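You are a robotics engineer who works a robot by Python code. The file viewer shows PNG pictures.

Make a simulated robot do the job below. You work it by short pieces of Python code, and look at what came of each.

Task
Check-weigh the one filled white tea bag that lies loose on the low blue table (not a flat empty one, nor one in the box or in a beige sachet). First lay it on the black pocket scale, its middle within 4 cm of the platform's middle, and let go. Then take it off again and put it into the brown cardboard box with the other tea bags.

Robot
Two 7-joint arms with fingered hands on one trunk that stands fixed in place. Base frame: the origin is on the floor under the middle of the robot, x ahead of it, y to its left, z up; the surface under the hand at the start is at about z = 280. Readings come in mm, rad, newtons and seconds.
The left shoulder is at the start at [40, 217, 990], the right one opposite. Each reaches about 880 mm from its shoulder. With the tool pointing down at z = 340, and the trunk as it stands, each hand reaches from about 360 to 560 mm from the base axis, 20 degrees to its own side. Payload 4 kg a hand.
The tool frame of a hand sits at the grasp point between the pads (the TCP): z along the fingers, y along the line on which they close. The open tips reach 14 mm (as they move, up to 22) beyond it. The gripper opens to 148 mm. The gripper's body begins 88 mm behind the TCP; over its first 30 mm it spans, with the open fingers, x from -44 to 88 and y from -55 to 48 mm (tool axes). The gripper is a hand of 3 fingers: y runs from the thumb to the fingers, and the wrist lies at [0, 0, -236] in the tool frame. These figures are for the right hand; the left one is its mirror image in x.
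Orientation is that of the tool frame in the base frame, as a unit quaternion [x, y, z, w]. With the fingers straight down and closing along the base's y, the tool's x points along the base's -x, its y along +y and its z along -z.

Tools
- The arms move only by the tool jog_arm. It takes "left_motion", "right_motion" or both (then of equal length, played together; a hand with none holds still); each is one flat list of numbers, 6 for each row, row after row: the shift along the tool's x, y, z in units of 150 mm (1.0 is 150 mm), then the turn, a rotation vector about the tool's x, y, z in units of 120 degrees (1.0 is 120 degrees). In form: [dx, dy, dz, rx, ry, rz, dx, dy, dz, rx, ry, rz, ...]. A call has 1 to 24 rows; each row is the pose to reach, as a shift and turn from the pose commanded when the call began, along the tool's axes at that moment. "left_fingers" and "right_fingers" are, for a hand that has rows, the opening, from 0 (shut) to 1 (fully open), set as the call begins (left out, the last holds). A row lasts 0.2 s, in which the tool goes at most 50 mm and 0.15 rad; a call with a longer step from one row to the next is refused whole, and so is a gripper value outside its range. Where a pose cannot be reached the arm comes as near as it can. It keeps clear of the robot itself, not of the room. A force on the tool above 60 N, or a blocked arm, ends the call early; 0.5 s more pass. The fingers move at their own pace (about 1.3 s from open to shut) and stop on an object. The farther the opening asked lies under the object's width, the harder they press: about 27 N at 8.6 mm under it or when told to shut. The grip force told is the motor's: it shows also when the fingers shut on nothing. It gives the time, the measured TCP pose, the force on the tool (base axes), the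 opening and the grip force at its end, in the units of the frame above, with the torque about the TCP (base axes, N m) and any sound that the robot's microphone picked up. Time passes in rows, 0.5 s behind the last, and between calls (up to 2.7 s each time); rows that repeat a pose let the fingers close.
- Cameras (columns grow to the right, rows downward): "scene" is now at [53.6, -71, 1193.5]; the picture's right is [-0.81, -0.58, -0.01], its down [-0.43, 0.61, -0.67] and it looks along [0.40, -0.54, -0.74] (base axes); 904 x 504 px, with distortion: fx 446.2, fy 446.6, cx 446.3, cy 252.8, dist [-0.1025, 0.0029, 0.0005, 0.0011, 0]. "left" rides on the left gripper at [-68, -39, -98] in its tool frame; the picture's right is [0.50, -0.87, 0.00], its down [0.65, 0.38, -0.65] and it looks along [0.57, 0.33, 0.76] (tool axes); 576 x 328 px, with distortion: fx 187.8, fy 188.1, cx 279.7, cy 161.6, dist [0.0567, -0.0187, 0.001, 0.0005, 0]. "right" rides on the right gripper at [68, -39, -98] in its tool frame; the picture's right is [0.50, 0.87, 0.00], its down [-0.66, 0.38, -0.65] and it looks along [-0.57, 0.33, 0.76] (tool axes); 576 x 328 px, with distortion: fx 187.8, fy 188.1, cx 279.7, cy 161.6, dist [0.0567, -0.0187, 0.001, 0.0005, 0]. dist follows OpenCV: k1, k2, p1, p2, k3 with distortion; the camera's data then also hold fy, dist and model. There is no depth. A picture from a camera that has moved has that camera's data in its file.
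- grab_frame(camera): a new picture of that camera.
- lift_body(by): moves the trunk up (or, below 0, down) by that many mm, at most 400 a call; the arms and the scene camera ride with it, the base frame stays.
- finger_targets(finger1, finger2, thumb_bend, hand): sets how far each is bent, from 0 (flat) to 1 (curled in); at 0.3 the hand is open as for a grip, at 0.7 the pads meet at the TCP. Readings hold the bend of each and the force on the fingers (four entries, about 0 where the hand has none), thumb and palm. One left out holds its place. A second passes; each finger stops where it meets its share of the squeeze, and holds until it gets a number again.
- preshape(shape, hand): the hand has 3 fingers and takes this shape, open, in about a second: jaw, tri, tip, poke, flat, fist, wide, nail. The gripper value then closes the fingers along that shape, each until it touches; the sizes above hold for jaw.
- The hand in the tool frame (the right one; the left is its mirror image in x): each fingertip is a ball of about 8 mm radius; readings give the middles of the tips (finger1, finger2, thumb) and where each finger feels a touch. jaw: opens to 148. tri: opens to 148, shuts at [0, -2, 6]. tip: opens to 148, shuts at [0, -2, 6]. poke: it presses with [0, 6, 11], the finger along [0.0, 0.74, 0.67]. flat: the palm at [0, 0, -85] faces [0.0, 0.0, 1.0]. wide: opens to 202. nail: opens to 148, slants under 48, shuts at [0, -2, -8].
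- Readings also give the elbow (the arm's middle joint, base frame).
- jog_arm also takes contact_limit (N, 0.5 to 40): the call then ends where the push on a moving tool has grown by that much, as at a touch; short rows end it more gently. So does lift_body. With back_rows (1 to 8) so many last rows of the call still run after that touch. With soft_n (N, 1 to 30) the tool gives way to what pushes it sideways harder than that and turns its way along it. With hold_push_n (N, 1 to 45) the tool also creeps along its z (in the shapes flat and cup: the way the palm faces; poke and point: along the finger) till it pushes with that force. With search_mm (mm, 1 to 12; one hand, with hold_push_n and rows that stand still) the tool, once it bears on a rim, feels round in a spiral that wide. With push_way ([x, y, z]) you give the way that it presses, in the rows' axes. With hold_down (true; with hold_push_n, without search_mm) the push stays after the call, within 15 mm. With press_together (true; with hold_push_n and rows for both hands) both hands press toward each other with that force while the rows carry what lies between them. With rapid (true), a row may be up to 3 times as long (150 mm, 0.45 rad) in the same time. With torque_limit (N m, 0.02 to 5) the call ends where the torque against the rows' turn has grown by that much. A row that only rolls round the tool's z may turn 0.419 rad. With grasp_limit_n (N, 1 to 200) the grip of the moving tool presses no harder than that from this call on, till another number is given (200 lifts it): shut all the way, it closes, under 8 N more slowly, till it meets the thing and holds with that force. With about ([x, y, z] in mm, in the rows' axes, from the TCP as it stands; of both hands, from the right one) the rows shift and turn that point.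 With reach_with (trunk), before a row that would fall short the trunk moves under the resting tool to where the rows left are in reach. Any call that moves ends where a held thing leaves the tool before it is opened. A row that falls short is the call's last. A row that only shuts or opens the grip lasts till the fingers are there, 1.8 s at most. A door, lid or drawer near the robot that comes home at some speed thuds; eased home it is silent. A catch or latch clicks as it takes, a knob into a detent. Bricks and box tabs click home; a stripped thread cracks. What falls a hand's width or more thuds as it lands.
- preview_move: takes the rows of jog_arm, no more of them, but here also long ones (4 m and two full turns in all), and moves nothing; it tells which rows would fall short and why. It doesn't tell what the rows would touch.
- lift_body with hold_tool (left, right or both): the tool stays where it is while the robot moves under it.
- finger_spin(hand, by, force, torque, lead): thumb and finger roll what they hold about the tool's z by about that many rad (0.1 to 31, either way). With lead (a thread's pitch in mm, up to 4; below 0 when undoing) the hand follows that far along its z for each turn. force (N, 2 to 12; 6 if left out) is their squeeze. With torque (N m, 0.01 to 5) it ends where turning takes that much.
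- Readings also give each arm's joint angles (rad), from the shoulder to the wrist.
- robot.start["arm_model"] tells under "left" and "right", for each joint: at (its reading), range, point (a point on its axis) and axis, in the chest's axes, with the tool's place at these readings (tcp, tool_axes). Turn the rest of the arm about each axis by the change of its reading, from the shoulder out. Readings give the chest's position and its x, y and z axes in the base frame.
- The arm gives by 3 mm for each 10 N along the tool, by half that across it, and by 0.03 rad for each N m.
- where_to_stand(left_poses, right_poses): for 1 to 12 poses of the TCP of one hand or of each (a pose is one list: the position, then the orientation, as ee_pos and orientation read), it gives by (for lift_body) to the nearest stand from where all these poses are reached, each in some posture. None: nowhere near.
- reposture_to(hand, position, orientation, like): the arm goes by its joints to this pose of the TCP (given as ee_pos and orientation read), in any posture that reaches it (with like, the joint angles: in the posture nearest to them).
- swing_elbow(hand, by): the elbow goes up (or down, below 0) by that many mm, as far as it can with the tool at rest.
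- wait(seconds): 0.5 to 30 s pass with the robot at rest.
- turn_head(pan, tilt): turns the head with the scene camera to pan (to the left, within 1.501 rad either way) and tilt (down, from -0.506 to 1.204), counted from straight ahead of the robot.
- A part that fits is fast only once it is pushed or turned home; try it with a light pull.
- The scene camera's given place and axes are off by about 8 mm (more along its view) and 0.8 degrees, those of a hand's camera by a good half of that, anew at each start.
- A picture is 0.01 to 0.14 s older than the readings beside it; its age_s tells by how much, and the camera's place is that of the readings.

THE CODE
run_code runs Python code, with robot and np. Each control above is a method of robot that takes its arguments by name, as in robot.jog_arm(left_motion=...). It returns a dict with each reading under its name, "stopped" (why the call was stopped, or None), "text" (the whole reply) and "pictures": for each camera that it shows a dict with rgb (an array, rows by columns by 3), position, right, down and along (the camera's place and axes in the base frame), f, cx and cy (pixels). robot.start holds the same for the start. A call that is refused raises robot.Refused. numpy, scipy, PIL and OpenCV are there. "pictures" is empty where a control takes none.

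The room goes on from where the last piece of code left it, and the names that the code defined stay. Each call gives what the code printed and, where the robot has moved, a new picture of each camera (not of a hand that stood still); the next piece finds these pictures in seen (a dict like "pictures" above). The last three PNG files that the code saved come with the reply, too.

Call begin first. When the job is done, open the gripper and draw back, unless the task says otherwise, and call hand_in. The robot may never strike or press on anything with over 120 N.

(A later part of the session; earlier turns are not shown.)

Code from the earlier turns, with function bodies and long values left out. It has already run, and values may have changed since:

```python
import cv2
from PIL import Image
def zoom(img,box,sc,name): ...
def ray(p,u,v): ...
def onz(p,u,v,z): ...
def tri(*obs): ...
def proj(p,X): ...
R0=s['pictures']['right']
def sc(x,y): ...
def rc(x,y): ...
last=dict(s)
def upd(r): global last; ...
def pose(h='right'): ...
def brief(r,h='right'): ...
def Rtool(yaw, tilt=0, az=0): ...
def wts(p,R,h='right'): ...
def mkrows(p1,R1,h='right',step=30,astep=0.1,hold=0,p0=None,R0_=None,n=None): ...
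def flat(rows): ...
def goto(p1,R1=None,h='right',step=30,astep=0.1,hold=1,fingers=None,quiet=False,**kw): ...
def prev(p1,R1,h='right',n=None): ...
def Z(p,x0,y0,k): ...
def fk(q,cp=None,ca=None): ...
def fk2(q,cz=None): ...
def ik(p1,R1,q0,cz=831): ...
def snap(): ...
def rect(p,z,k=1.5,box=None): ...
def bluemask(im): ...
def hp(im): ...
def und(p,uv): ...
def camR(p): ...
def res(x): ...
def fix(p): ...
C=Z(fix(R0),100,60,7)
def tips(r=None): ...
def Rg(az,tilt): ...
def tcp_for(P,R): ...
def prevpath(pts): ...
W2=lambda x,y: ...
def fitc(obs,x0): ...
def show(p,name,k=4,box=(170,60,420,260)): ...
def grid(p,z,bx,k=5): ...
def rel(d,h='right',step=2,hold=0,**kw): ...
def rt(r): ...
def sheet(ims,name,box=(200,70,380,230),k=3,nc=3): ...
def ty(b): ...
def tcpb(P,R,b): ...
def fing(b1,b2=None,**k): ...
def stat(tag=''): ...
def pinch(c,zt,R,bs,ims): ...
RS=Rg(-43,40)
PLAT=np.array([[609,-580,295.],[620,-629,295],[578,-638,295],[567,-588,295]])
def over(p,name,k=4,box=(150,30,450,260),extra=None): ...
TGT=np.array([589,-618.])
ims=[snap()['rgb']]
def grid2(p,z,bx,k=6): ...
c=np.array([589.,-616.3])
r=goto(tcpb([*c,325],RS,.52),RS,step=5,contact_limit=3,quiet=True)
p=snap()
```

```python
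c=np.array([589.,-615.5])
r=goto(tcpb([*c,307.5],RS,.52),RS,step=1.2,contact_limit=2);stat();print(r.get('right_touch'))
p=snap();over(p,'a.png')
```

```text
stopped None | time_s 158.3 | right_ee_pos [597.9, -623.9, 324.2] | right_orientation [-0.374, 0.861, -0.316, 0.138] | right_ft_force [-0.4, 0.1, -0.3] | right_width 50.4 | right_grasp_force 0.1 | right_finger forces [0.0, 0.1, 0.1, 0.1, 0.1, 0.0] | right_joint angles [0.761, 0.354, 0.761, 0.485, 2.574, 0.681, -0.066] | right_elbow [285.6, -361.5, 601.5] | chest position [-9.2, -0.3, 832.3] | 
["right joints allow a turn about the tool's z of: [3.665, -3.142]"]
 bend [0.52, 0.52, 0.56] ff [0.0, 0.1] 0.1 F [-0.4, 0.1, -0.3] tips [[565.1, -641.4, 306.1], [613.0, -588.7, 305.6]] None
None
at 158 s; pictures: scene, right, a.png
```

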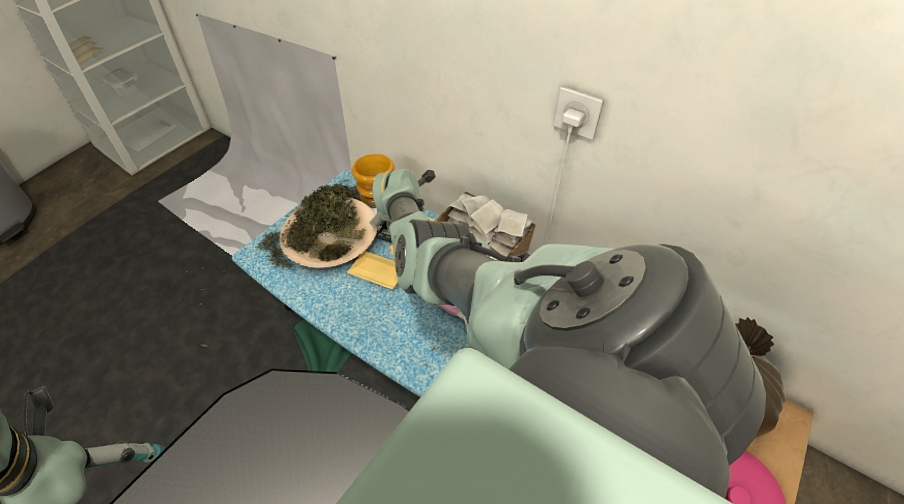

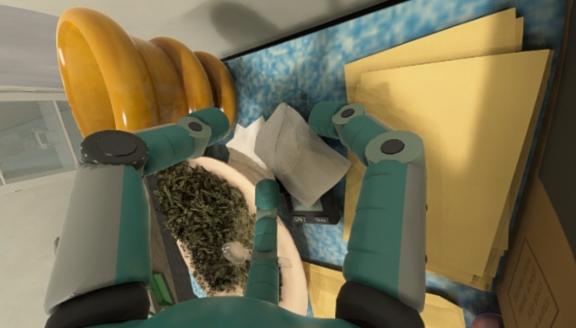

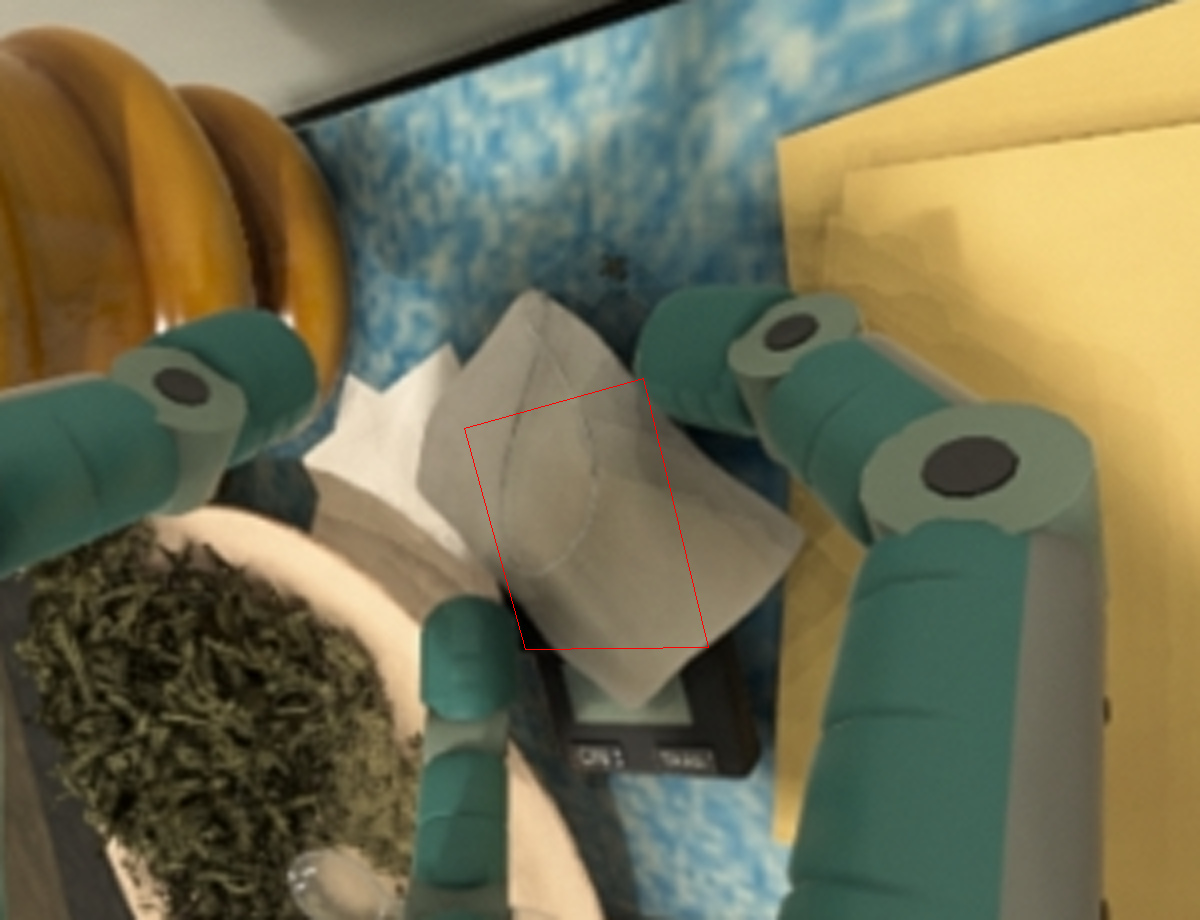

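```python
ims=[p['rgb']]
fing(0.55);stat('closed');ims.append(snap()['rgb'])
pinch(c+[0.5,1.0],306.5,RS,[0.55,0.58,0.61,0.64,0.675],ims)
r=upd(robot.wait(seconds=0.7));stat()
sheet(ims,'b.png');p=snap();over(p,'a.png')
```

```text
closed bend [0.55, 0.55, 0.56] ff [0.0, 0.0] 0.0 F [0.5, -0.4, 0.5] tips [[569.4, -640.5, 307.7], [611.7, -593.3, 307.8]] None
set bend [0.55, 0.55, 0.56] ff [0.1, 0.0] 0.0 F [-0.4, -0.3, 0.1] tips [[568.4, -638.7, 307.5], [610.6, -591.4, 307.3]] None
closed 0.58 bend [0.57, 0.57, 0.56] ff [0.0, 0.1] 0.1 F [0.3, 0.4, 0.1] tips [[571.7, -636.4, 307.7], [609.9, -595.9, 308.2]] None
set bend [0.57, 0.57, 0.56] ff [0.0, 0.7] 0.1 F [0.3, -0.7, 0.8] tips [[569.9, -633.8, 306.6], [608.0, -593.3, 307.7]] None
closed 0.61 bend [0.61, 0.61, 0.56] ff [0.0, 0.0] 0.0 F [-0.4, 0.1, 0.1] tips [[575.5, -631.0, 308.9], [605.1, -600.3, 309.1]] None
set bend [0.61, 0.61, 0.56] ff [1.0, 1.0] 0.0 F [0.7, 0.0, 2.4] tips [[574.4, -629.8, 306.5], [603.3, -597.8, 306.4]] None
closed 0.64 bend [0.64, 0.64, 0.56] ff [0.0, 0.0] 0.1 F [-0.4, 0.0, 0.9] tips [[580.0, -629.2, 307.4], [600.9, -603.1, 307.8]] None
set bend [0.64, 0.64, 0.56] ff [0.0, 0.1] 0.1 F [-1.0, -0.1, 0.0] tips [[577.8, -628.8, 308.1], [600.8, -603.7, 309.1]] None
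closed 0.68 bend [0.66, 0.67, 0.56] ff [0.0, 0.0] 0.0 F [-0.5, -0.5, 0.4] tips [[581.4, -626.0, 309.2], [600.0, -608.5, 309.4]] None
 bend [0.67, 0.67, 0.56] ff [0.0, 0.0] 0.1 F [-0.5, 0.8, 0.7] tips [[581.4, -626.0, 309.1], [598.2, -609.2, 309.3]] None
at 172 s; pictures: scene, right, b.png, a.png
```

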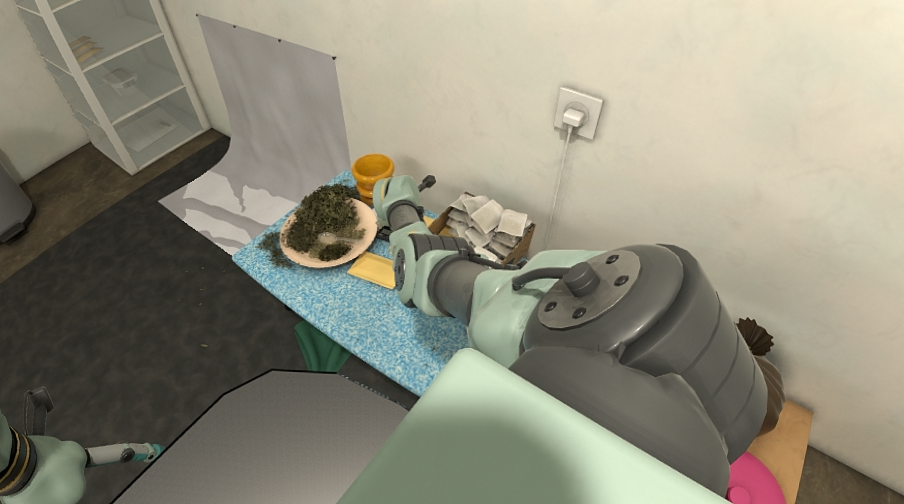

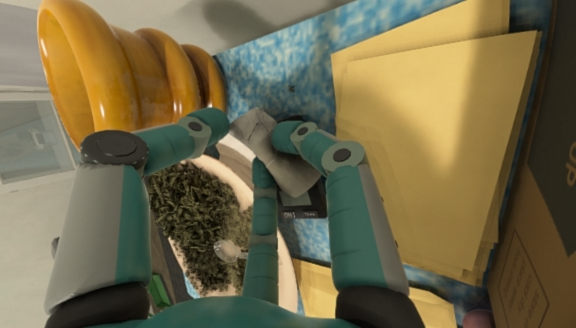

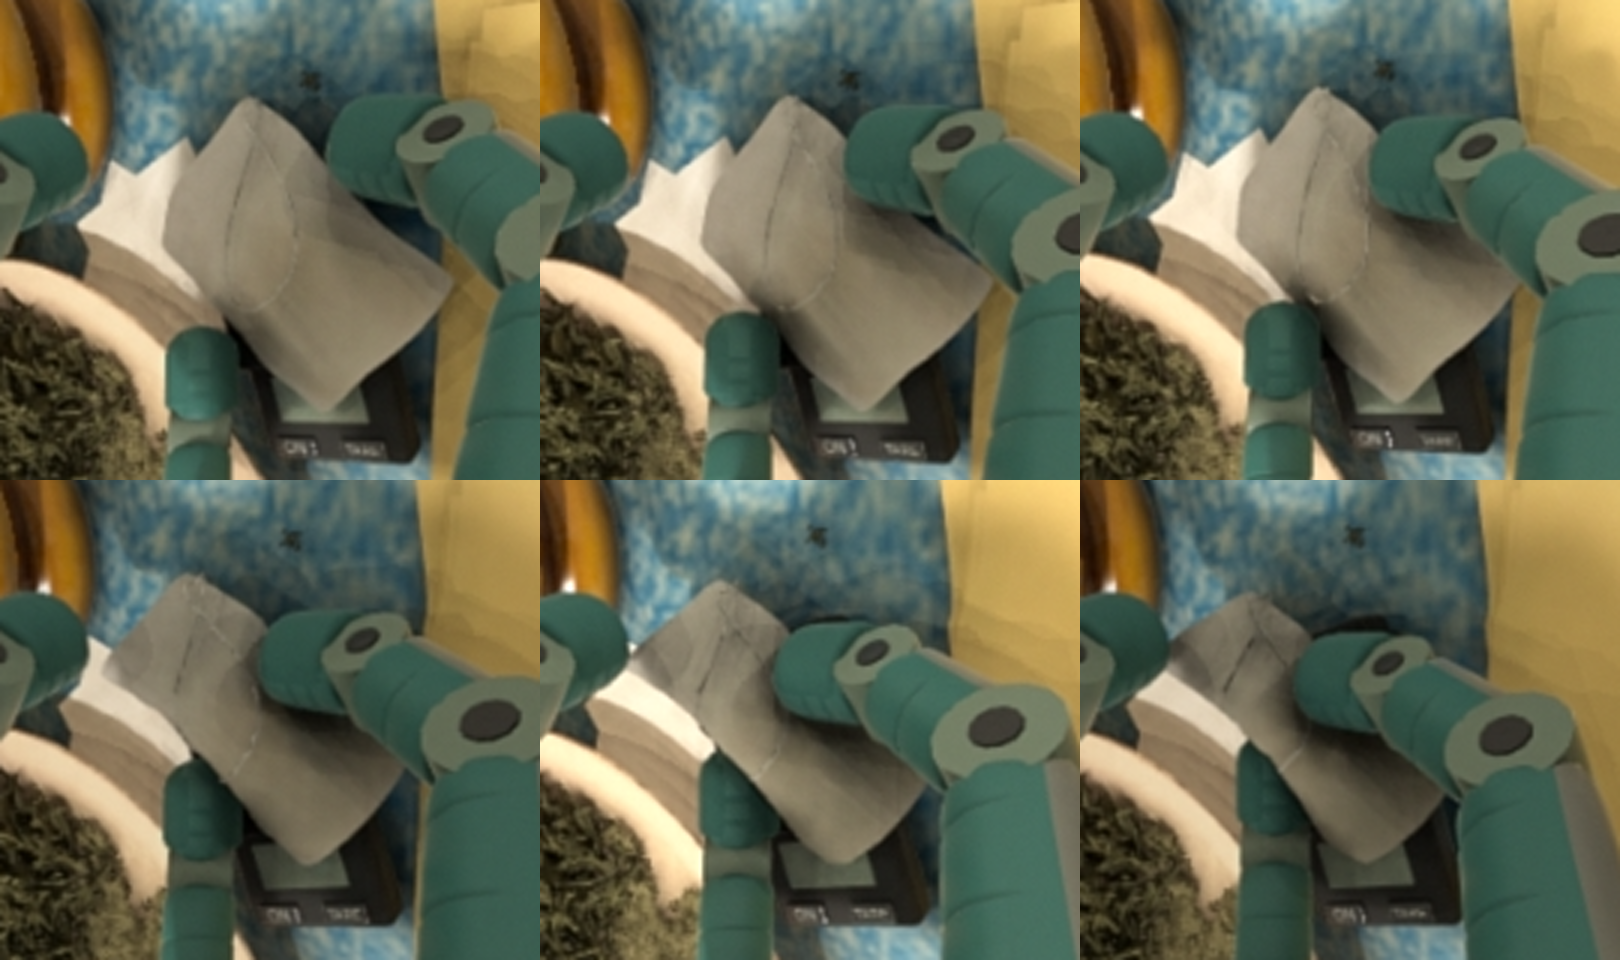

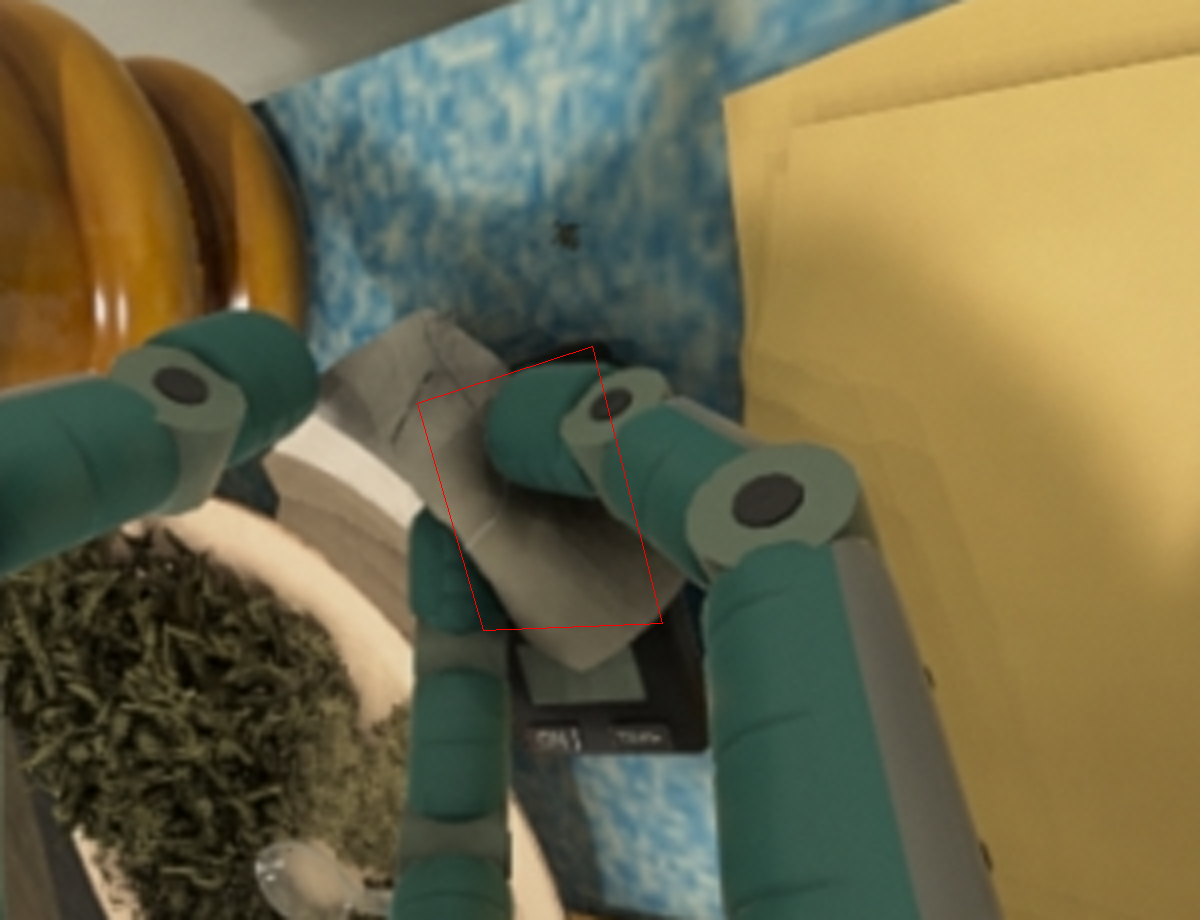

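```python
r=rel([0,0,30],step=3,hold=1)
p=snap();ims=[p['rgb']]
r=goto(tcpb([570,-590,450],RS,.67),RS,step=10,quiet=True);stat()
pb1=snap();ims.append(pb1['rgb'])
sheet(ims,'b.png',nc=2)
Image.fromarray(cv2.resize(pb1['rgb'],None,fx=2.5,fy=2.5,interpolation=cv2.INTER_CUBIC)).save('a.png')
```

```text
stopped None | time_s 177.6 | right_ee_pos [591.6, -616.8, 347.5] | right_orientation [-0.371, 0.862, -0.317, 0.137] | right_ft_force [-0.6, 0.5, 0.1] | right_width 27.9 | right_grasp_force 0.1 | right_finger forces [0.1, 0.0, 0.0, 0.0, 0.1, 0.0] | right_joint angles [0.686, 0.284, 0.745, 0.77, 2.587, 0.892, -0.18] | right_elbow [277.8, -338.4, 577.6] | chest position [-9.2, -0.2, 832.3] | 
["right joints allow a turn about the tool's z of: [4.538, -3.142]"]
tips [[581.4, -624.0, 337.9], [598.2, -607.4, 338.1], [613.1, -638.0, 365.3]]
 bend [0.67, 0.67, 0.56] ff [0.0, 0.0] 0.1 F [-0.1, -0.4, -0.6] tips [[562.5, -598.3, 449.5], [579.2, -581.5, 449.5]] None
at 181 s; pictures: scene, right, b.png, a.png
```

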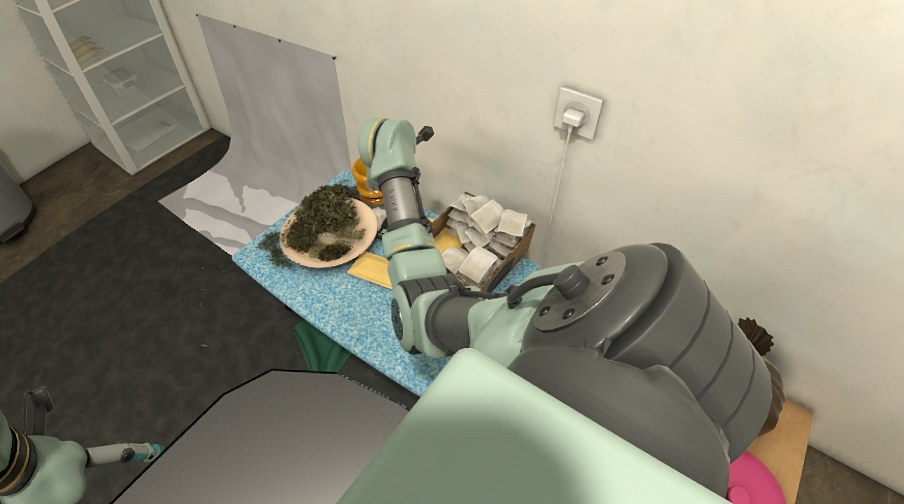

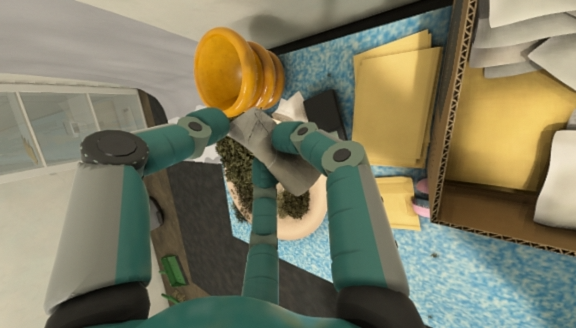

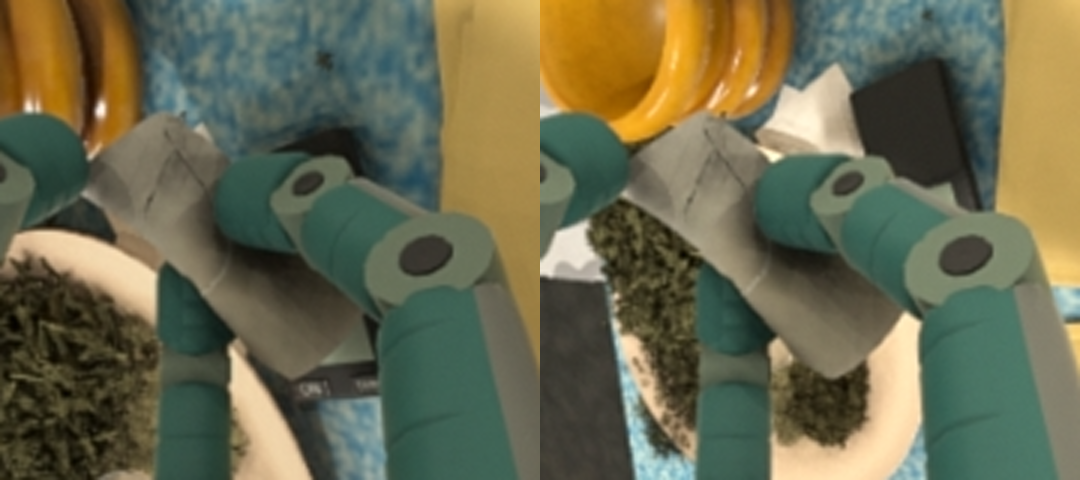

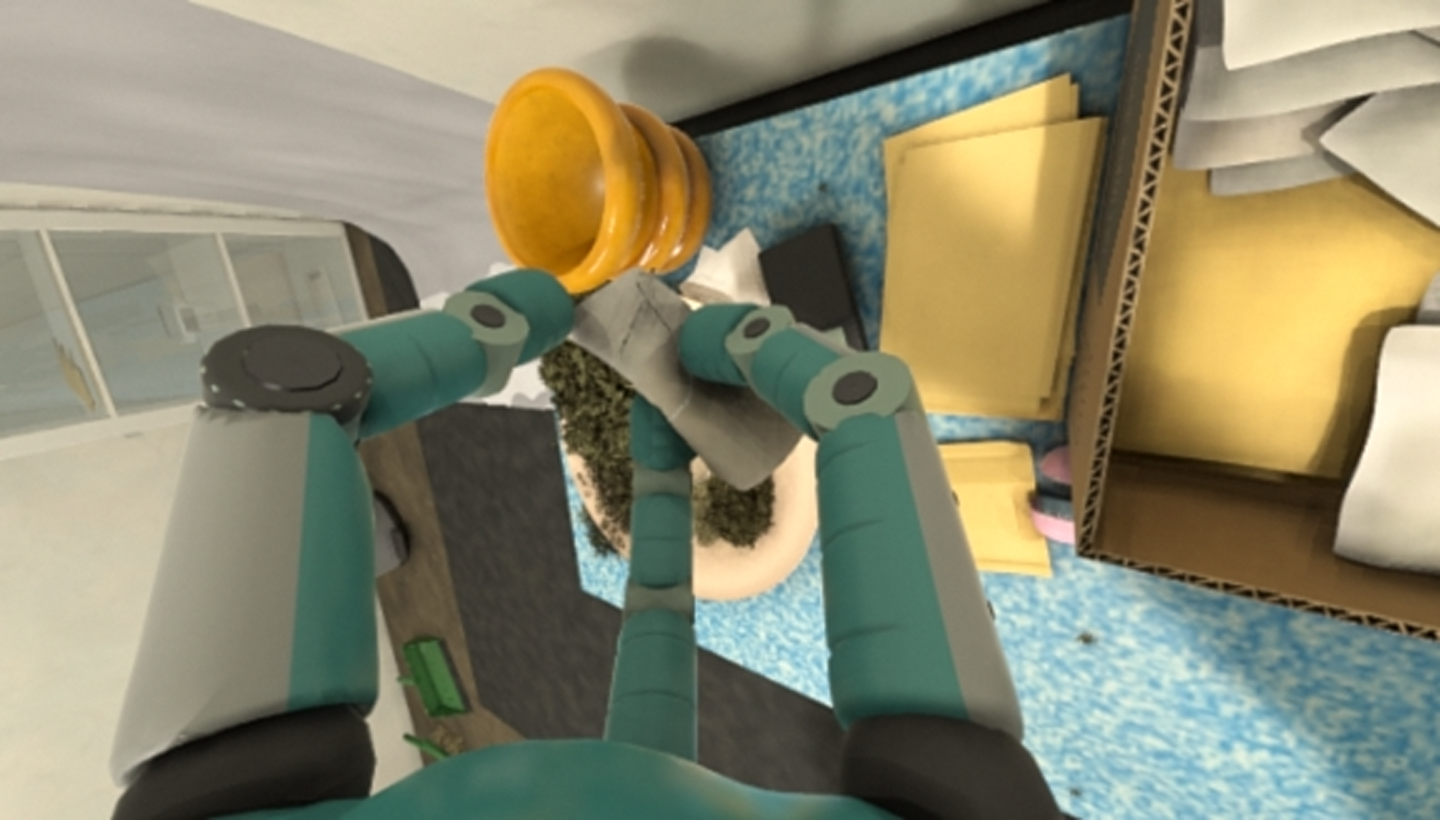

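```python
R1=Rg(-60,20)
print(prevpath([(tcpb([490,-550,475],R1,.67),R1)]))
r=goto(tcpb([490,-550,475],R1,.67),R1,step=12,astep=0.05,quiet=True);stat()
pb2=snap()
R2=Rg(-120,15)
print(prevpath([(tcpb([430,-550,470],R2,.67),R2)]))
r=goto(tcpb([430,-550,470],R2,.67),R2,step=12,astep=0.06,quiet=True);stat();brief(r)
pb3=snap()
Image.fromarray(np.vstack([cv2.resize(p['rgb'],None,fx=2.5,fy=2.5,interpolation=cv2.INTER_CUBIC) for p in (pb2,pb3)])).save('a.png')
```

```text
every row is in reach
right fingertips at the last pose, as now bent (base frame): [[479.0, -556.0, 475.0], [499.0, -544.0, 475.0], [508.0, -583.0, 489.0]]
 bend [0.67, 0.67, 0.56] ff [0.0, 0.1] 0.1 F [-0.3, -0.1, -1.0] tips [[478.4, -555.7, 475.1], [499.3, -544.5, 475.1]] None
every row is in reach
right fingertips at the last pose, as now bent (base frame): [[419.0, -543.0, 470.0], [440.0, -555.0, 470.0], [410.0, -583.0, 481.0]]
 bend [0.67, 0.67, 0.56] ff [0.0, 0.0] 0.0 F [0.4, 0.5, -0.2] tips [[419.4, -541.4, 469.3], [439.5, -554.0, 469.0]] None
stopped None | time_s 187.5 | right_ee_pos [426.9, -553.1, 476.9] | right_orientation [0.256, 0.958, -0.126, -0.036] | right_ft_force [0.4, 0.5, -0.2] | right_width 27.9 | right_grasp_force 0.0 | right_finger forces [0.0, 0.0, 0.0, 0.0, 0.0, 0.0] | right_joint angles [0.803, 0.143, 0.843, 1.422, 1.375, 2.457, 0.042] | right_elbow [310.9, -289.7, 598.5] | chest position [-9.2, -0.1, 832.1] | 
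["right joints allow a turn about the tool's z of: [3.142, -3.142]"]
at 187 s; pictures: scene, right, a.png
```

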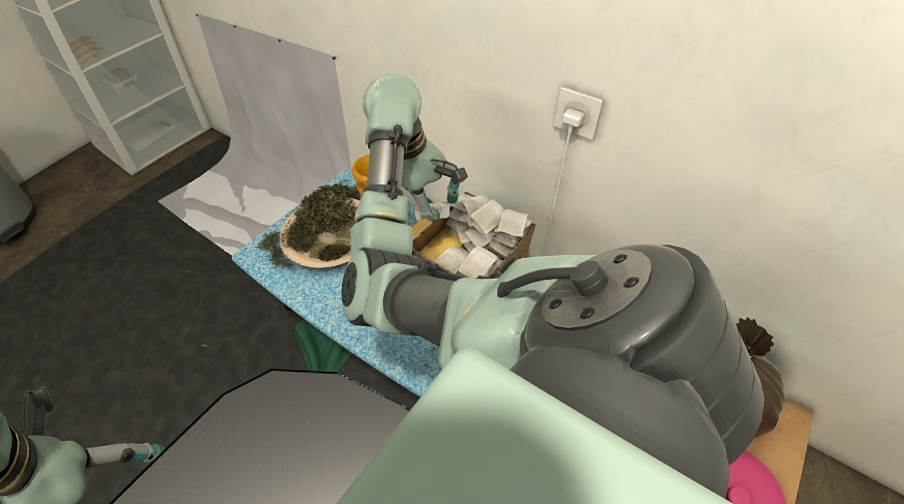

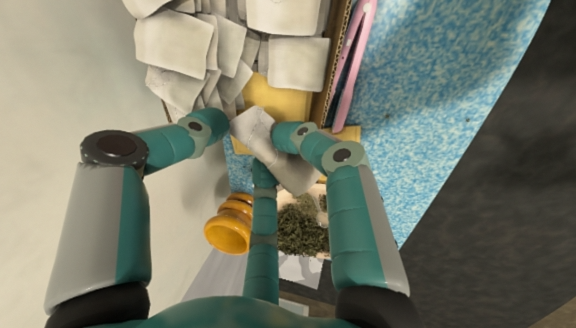

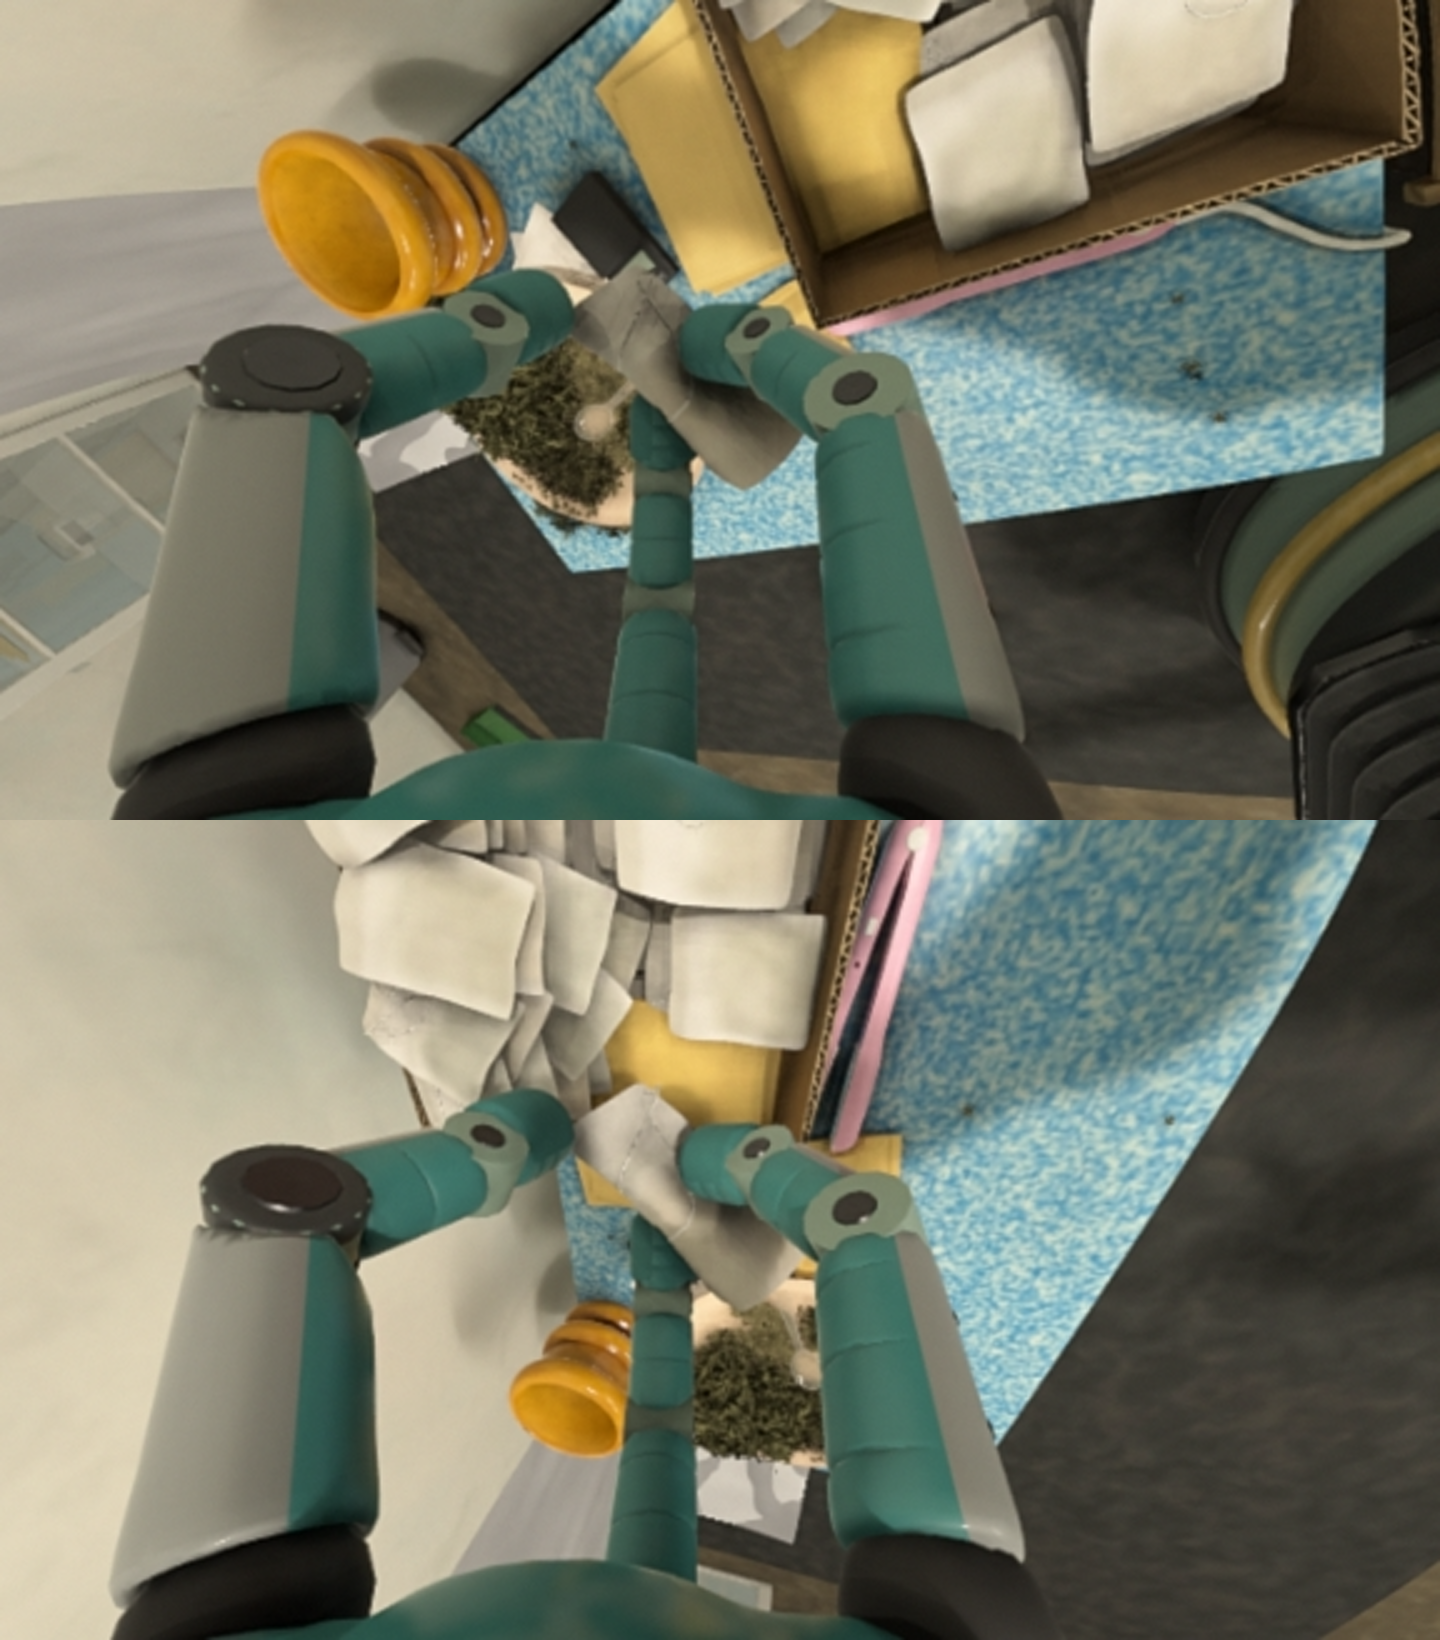

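```python
P1=Z(fix(pb1),0,0,2.5);P2=Z(fix(pb2),0,0,2.5);P3_=Z(fix(pb3),0,0,2.5);P3=lambda x,y:P3_(x,y-820)
r4=Z(fix(R0),40,0,4)
print('stack front right',tri(P2(948,250),P3(805,1048),P1(1336,552),r4(638,298)))
print('stack back right',tri(P2(906,90),P3(670,1033),P1(1392,326),r4(497,215)))
print('stack front left',tri(P2(1088,198),P3(824,915),r4(675,195)))
print('stack back left',tri(P2(1055,16),P3(672,913),r4(512,118)))
print('stack2 front right',tri(P2(1092,152),P3(790,908),r4(638,168)))
print('box FR',tri(P2(820,327),P1(1085,553),C(643,328)),'FL',tri(P2(1415,145),r4(748,35)))
print('floor corner',tri(P2(822,255),r4(600,362)))
print('low bag',tri(P2(787,47),P1(1212,195),r4(405,232)))
print('low bag2',tri(P2(748,42),P1(1175,168),r4(370,252)))
print('slant bag',tri(P2(932,22),P3(633,1000),r4(450,158)))
print('heap',tri(P3(510,1019),r4(272,130)))
Image.fromarray(np.hstack([grid(pb2,300,(340,500,-660,-500)),grid(pb1,300,(340,500,-660,-500))])).save('a.png')
```

```text
stack front right (array([ 412.5, -522.4,  347.3]), [0.3, 1.5, 0.3, 1.5])
stack back right (array([ 411.4, -587.8,  342. ]), [0.5, 1.7, 0.3, 1.6])
stack front left (array([ 362.7, -521. ,  342.8]), [1.3, 1.8, 1.0])
stack back left (array([ 365. , -584.1,  352.1]), [0.9, 1.3, 1.7])
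stack2 front right (array([ 360.1, -536.5,  344.6]), [0.6, 1.2, 0.7])
box FR (array([ 470.8, -516.3,  368.2]), [0.6, 0.5, 0.1]) FL (array([ 290.5, -506.2,  367.6]), [1.1, 1.1])
floor corner (array([ 466.3, -537.6,  319.1]), [0.3, 0.3])
low bag (array([ 447.8, -627.5,  325.6]), [0.5, 0.3, 0.2])
low bag2 (array([ 459.7, -635.7,  337. ]), [1.2, 0.8, 0.5])
slant bag (array([ 397.5, -605. ,  345.7]), [1.1, 1.4, 1.0])
heap (array([ 401.4, -643. ,  391.9]), [0.7, 0.7])
at 187 s; pictures: a.png
```

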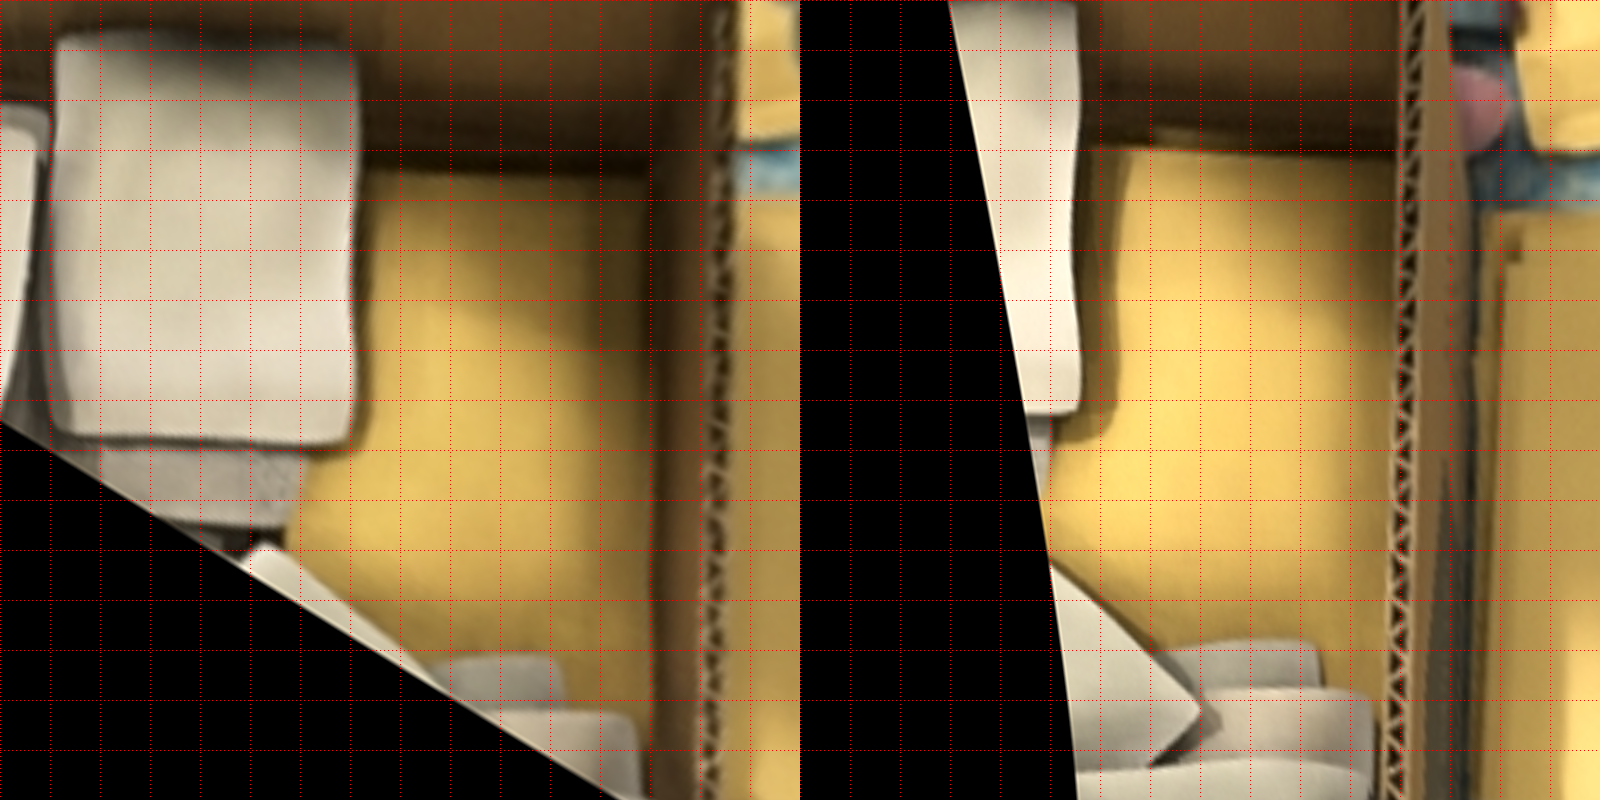

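```python
R3=Rg(-75,18);cb=np.array([426.,-572])
print(prevpath([(tcpb([*cb,430],R3,.67),R3),(tcpb([*cb,358],R3,.67),R3)]))
r=goto(tcpb([*cb,430],R3,.67),R3,step=10,astep=0.06,quiet=True);stat()
r=goto(tcpb([*cb,385],R3,.67),R3,step=4,contact_limit=2.5,quiet=True);stat()
pa=snap()
if not r['stopped']:
    r=goto(tcpb([*cb,360],R3,.67),R3,step=2,contact_limit=2,quiet=True);stat()
p=snap()
Image.fromarray(np.vstack([cv2.resize(q['rgb'],None,fx=2.2,fy=2.2,interpolation=cv2.INTER_CUBIC) for q in (pa,p)])).save('a.png')
```

```text
every row is in reach
right fingertips at the last pose, as now bent (base frame): [[414.0, -575.0, 359.0], [437.0, -569.0, 359.0], [436.0, -610.0, 371.0]]
 bend [0.67, 0.67, 0.56] ff [0.0, 0.1] 0.1 F [-0.1, 0.0, -0.3] tips [[413.3, -574.2, 429.4], [436.4, -568.8, 429.2]] None
 bend [0.67, 0.67, 0.56] ff [0.0, 0.0] 0.0 F [0.1, -0.5, -0.5] tips [[415.4, -573.5, 385.4], [438.5, -568.2, 385.2]] None
 bend [0.67, 0.67, 0.56] ff [0.0, 0.0] 0.0 F [-0.3, 0.4, 0.1] tips [[413.4, -574.7, 360.4], [436.5, -569.4, 360.4]] None
at 197 s; pictures: scene, right, a.png
```

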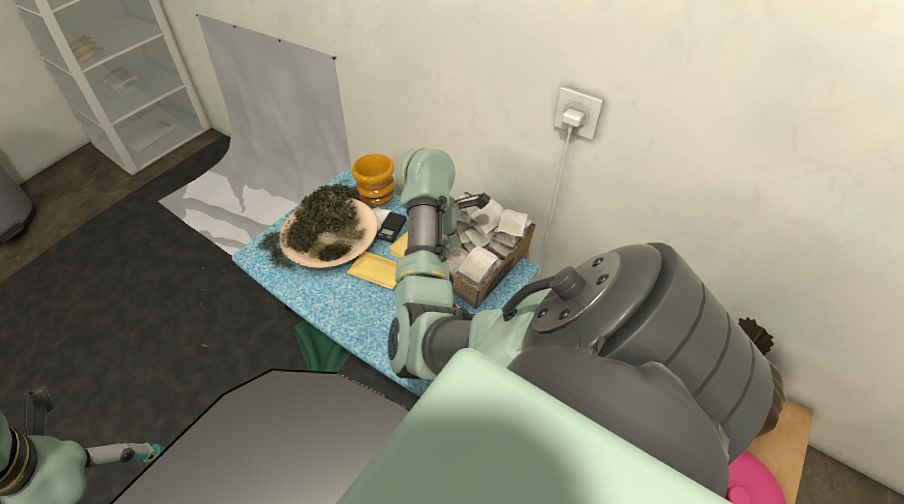

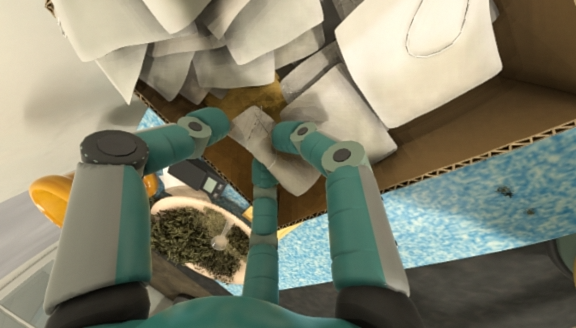

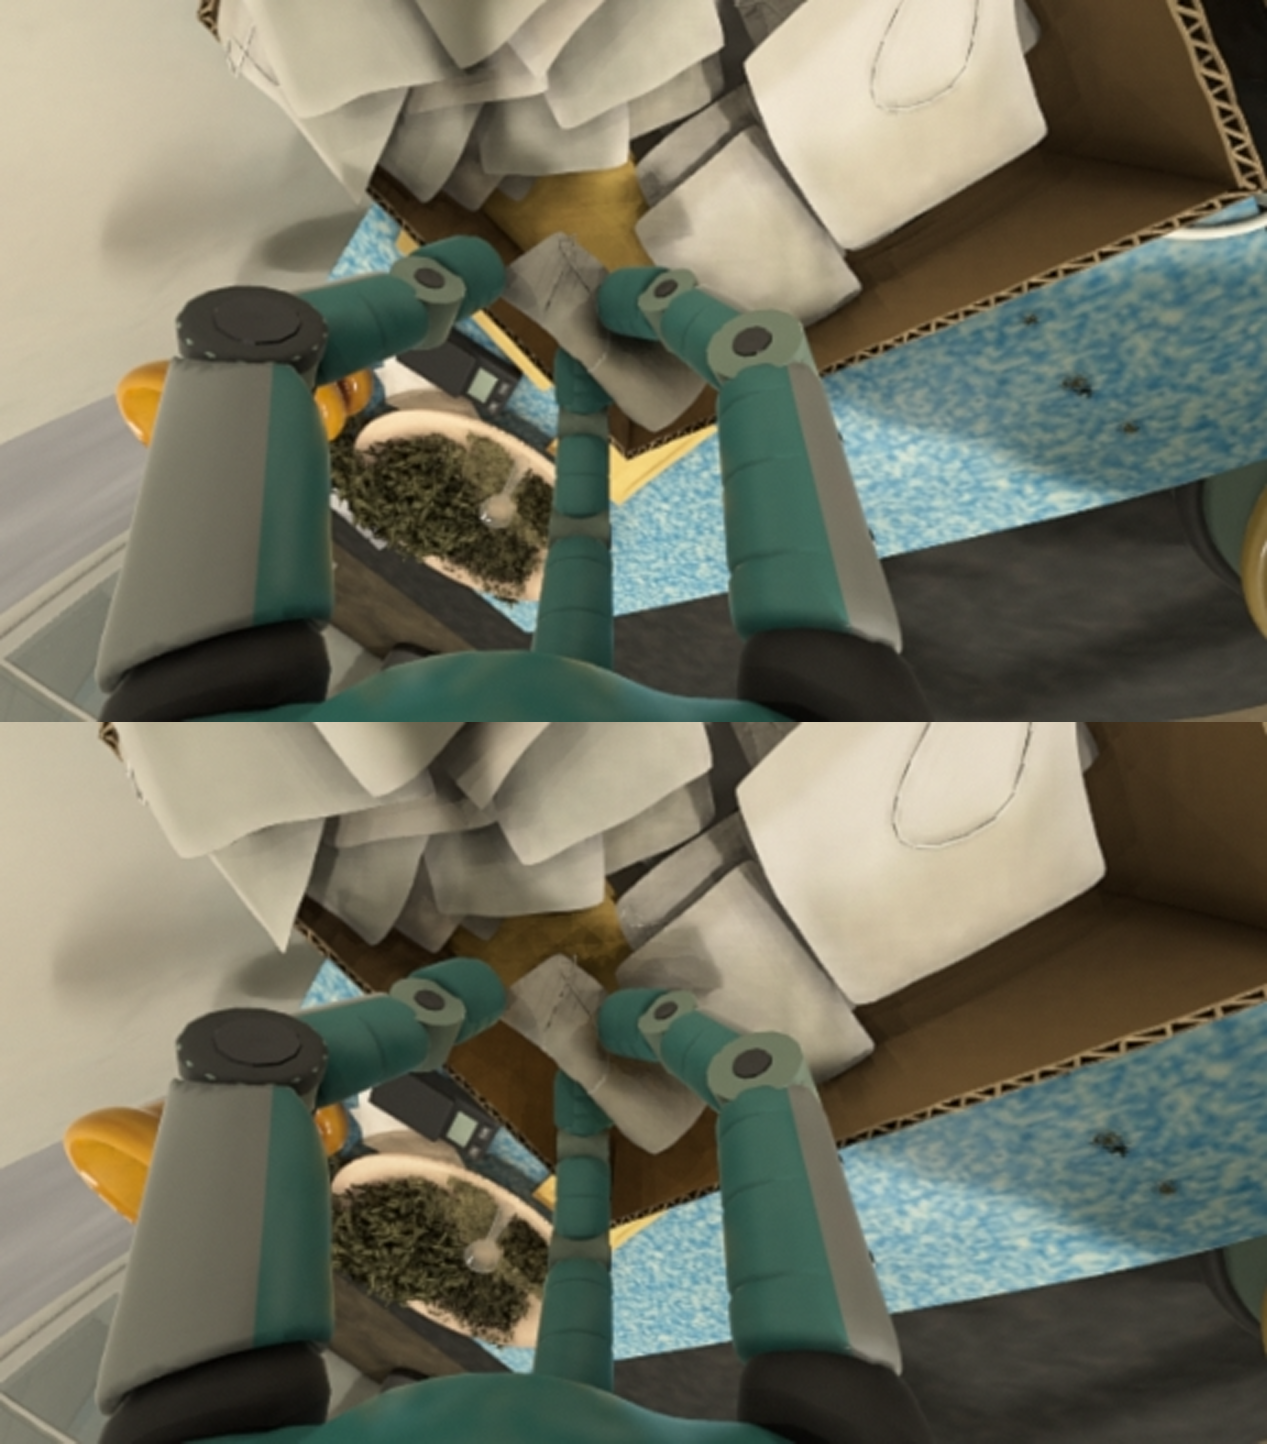

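```python
ims=[p['rgb']]
for b1,b2 in [(0.64,0.64),(0.61,0.61),(0.57,0.585),(0.54,0.575),(0.51,0.575)]:
    r=fing(b1,b2);stat('open');p=snap();ims.append(p['rgb'])
    if max(last['right_finger forces'])>1.5: break
sheet(ims,'b.png')
```

```text
open bend [0.64, 0.64, 0.56] ff [0.0, 0.0] 0.0 F [-0.3, 0.1, -0.5] tips [[410.1, -574.4, 359.2], [440.3, -566.0, 359.6]] None
open bend [0.61, 0.61, 0.56] ff [0.0, 0.0] 0.1 F [0.2, -0.3, -0.1] tips [[404.5, -573.9, 359.5], [444.7, -562.3, 358.9]] None
open bend [0.57, 0.58, 0.56] ff [0.0, 0.0] 0.1 F [0.0, -0.6, -0.2] tips [[396.8, -572.3, 358.2], [449.3, -558.9, 358.2]] None
open bend [0.54, 0.57, 0.56] ff [0.0, 0.0] 0.1 F [0.4, 0.2, 0.4] tips [[392.2, -571.0, 357.5], [450.5, -557.2, 358.8]] None
open bend [0.51, 0.57, 0.56] ff [0.0, 0.0] 0.0 F [0.3, 0.5, 0.3] tips [[386.1, -569.6, 356.1], [450.5, -557.2, 358.8]] None
at 202 s; pictures: scene, right, b.png
```

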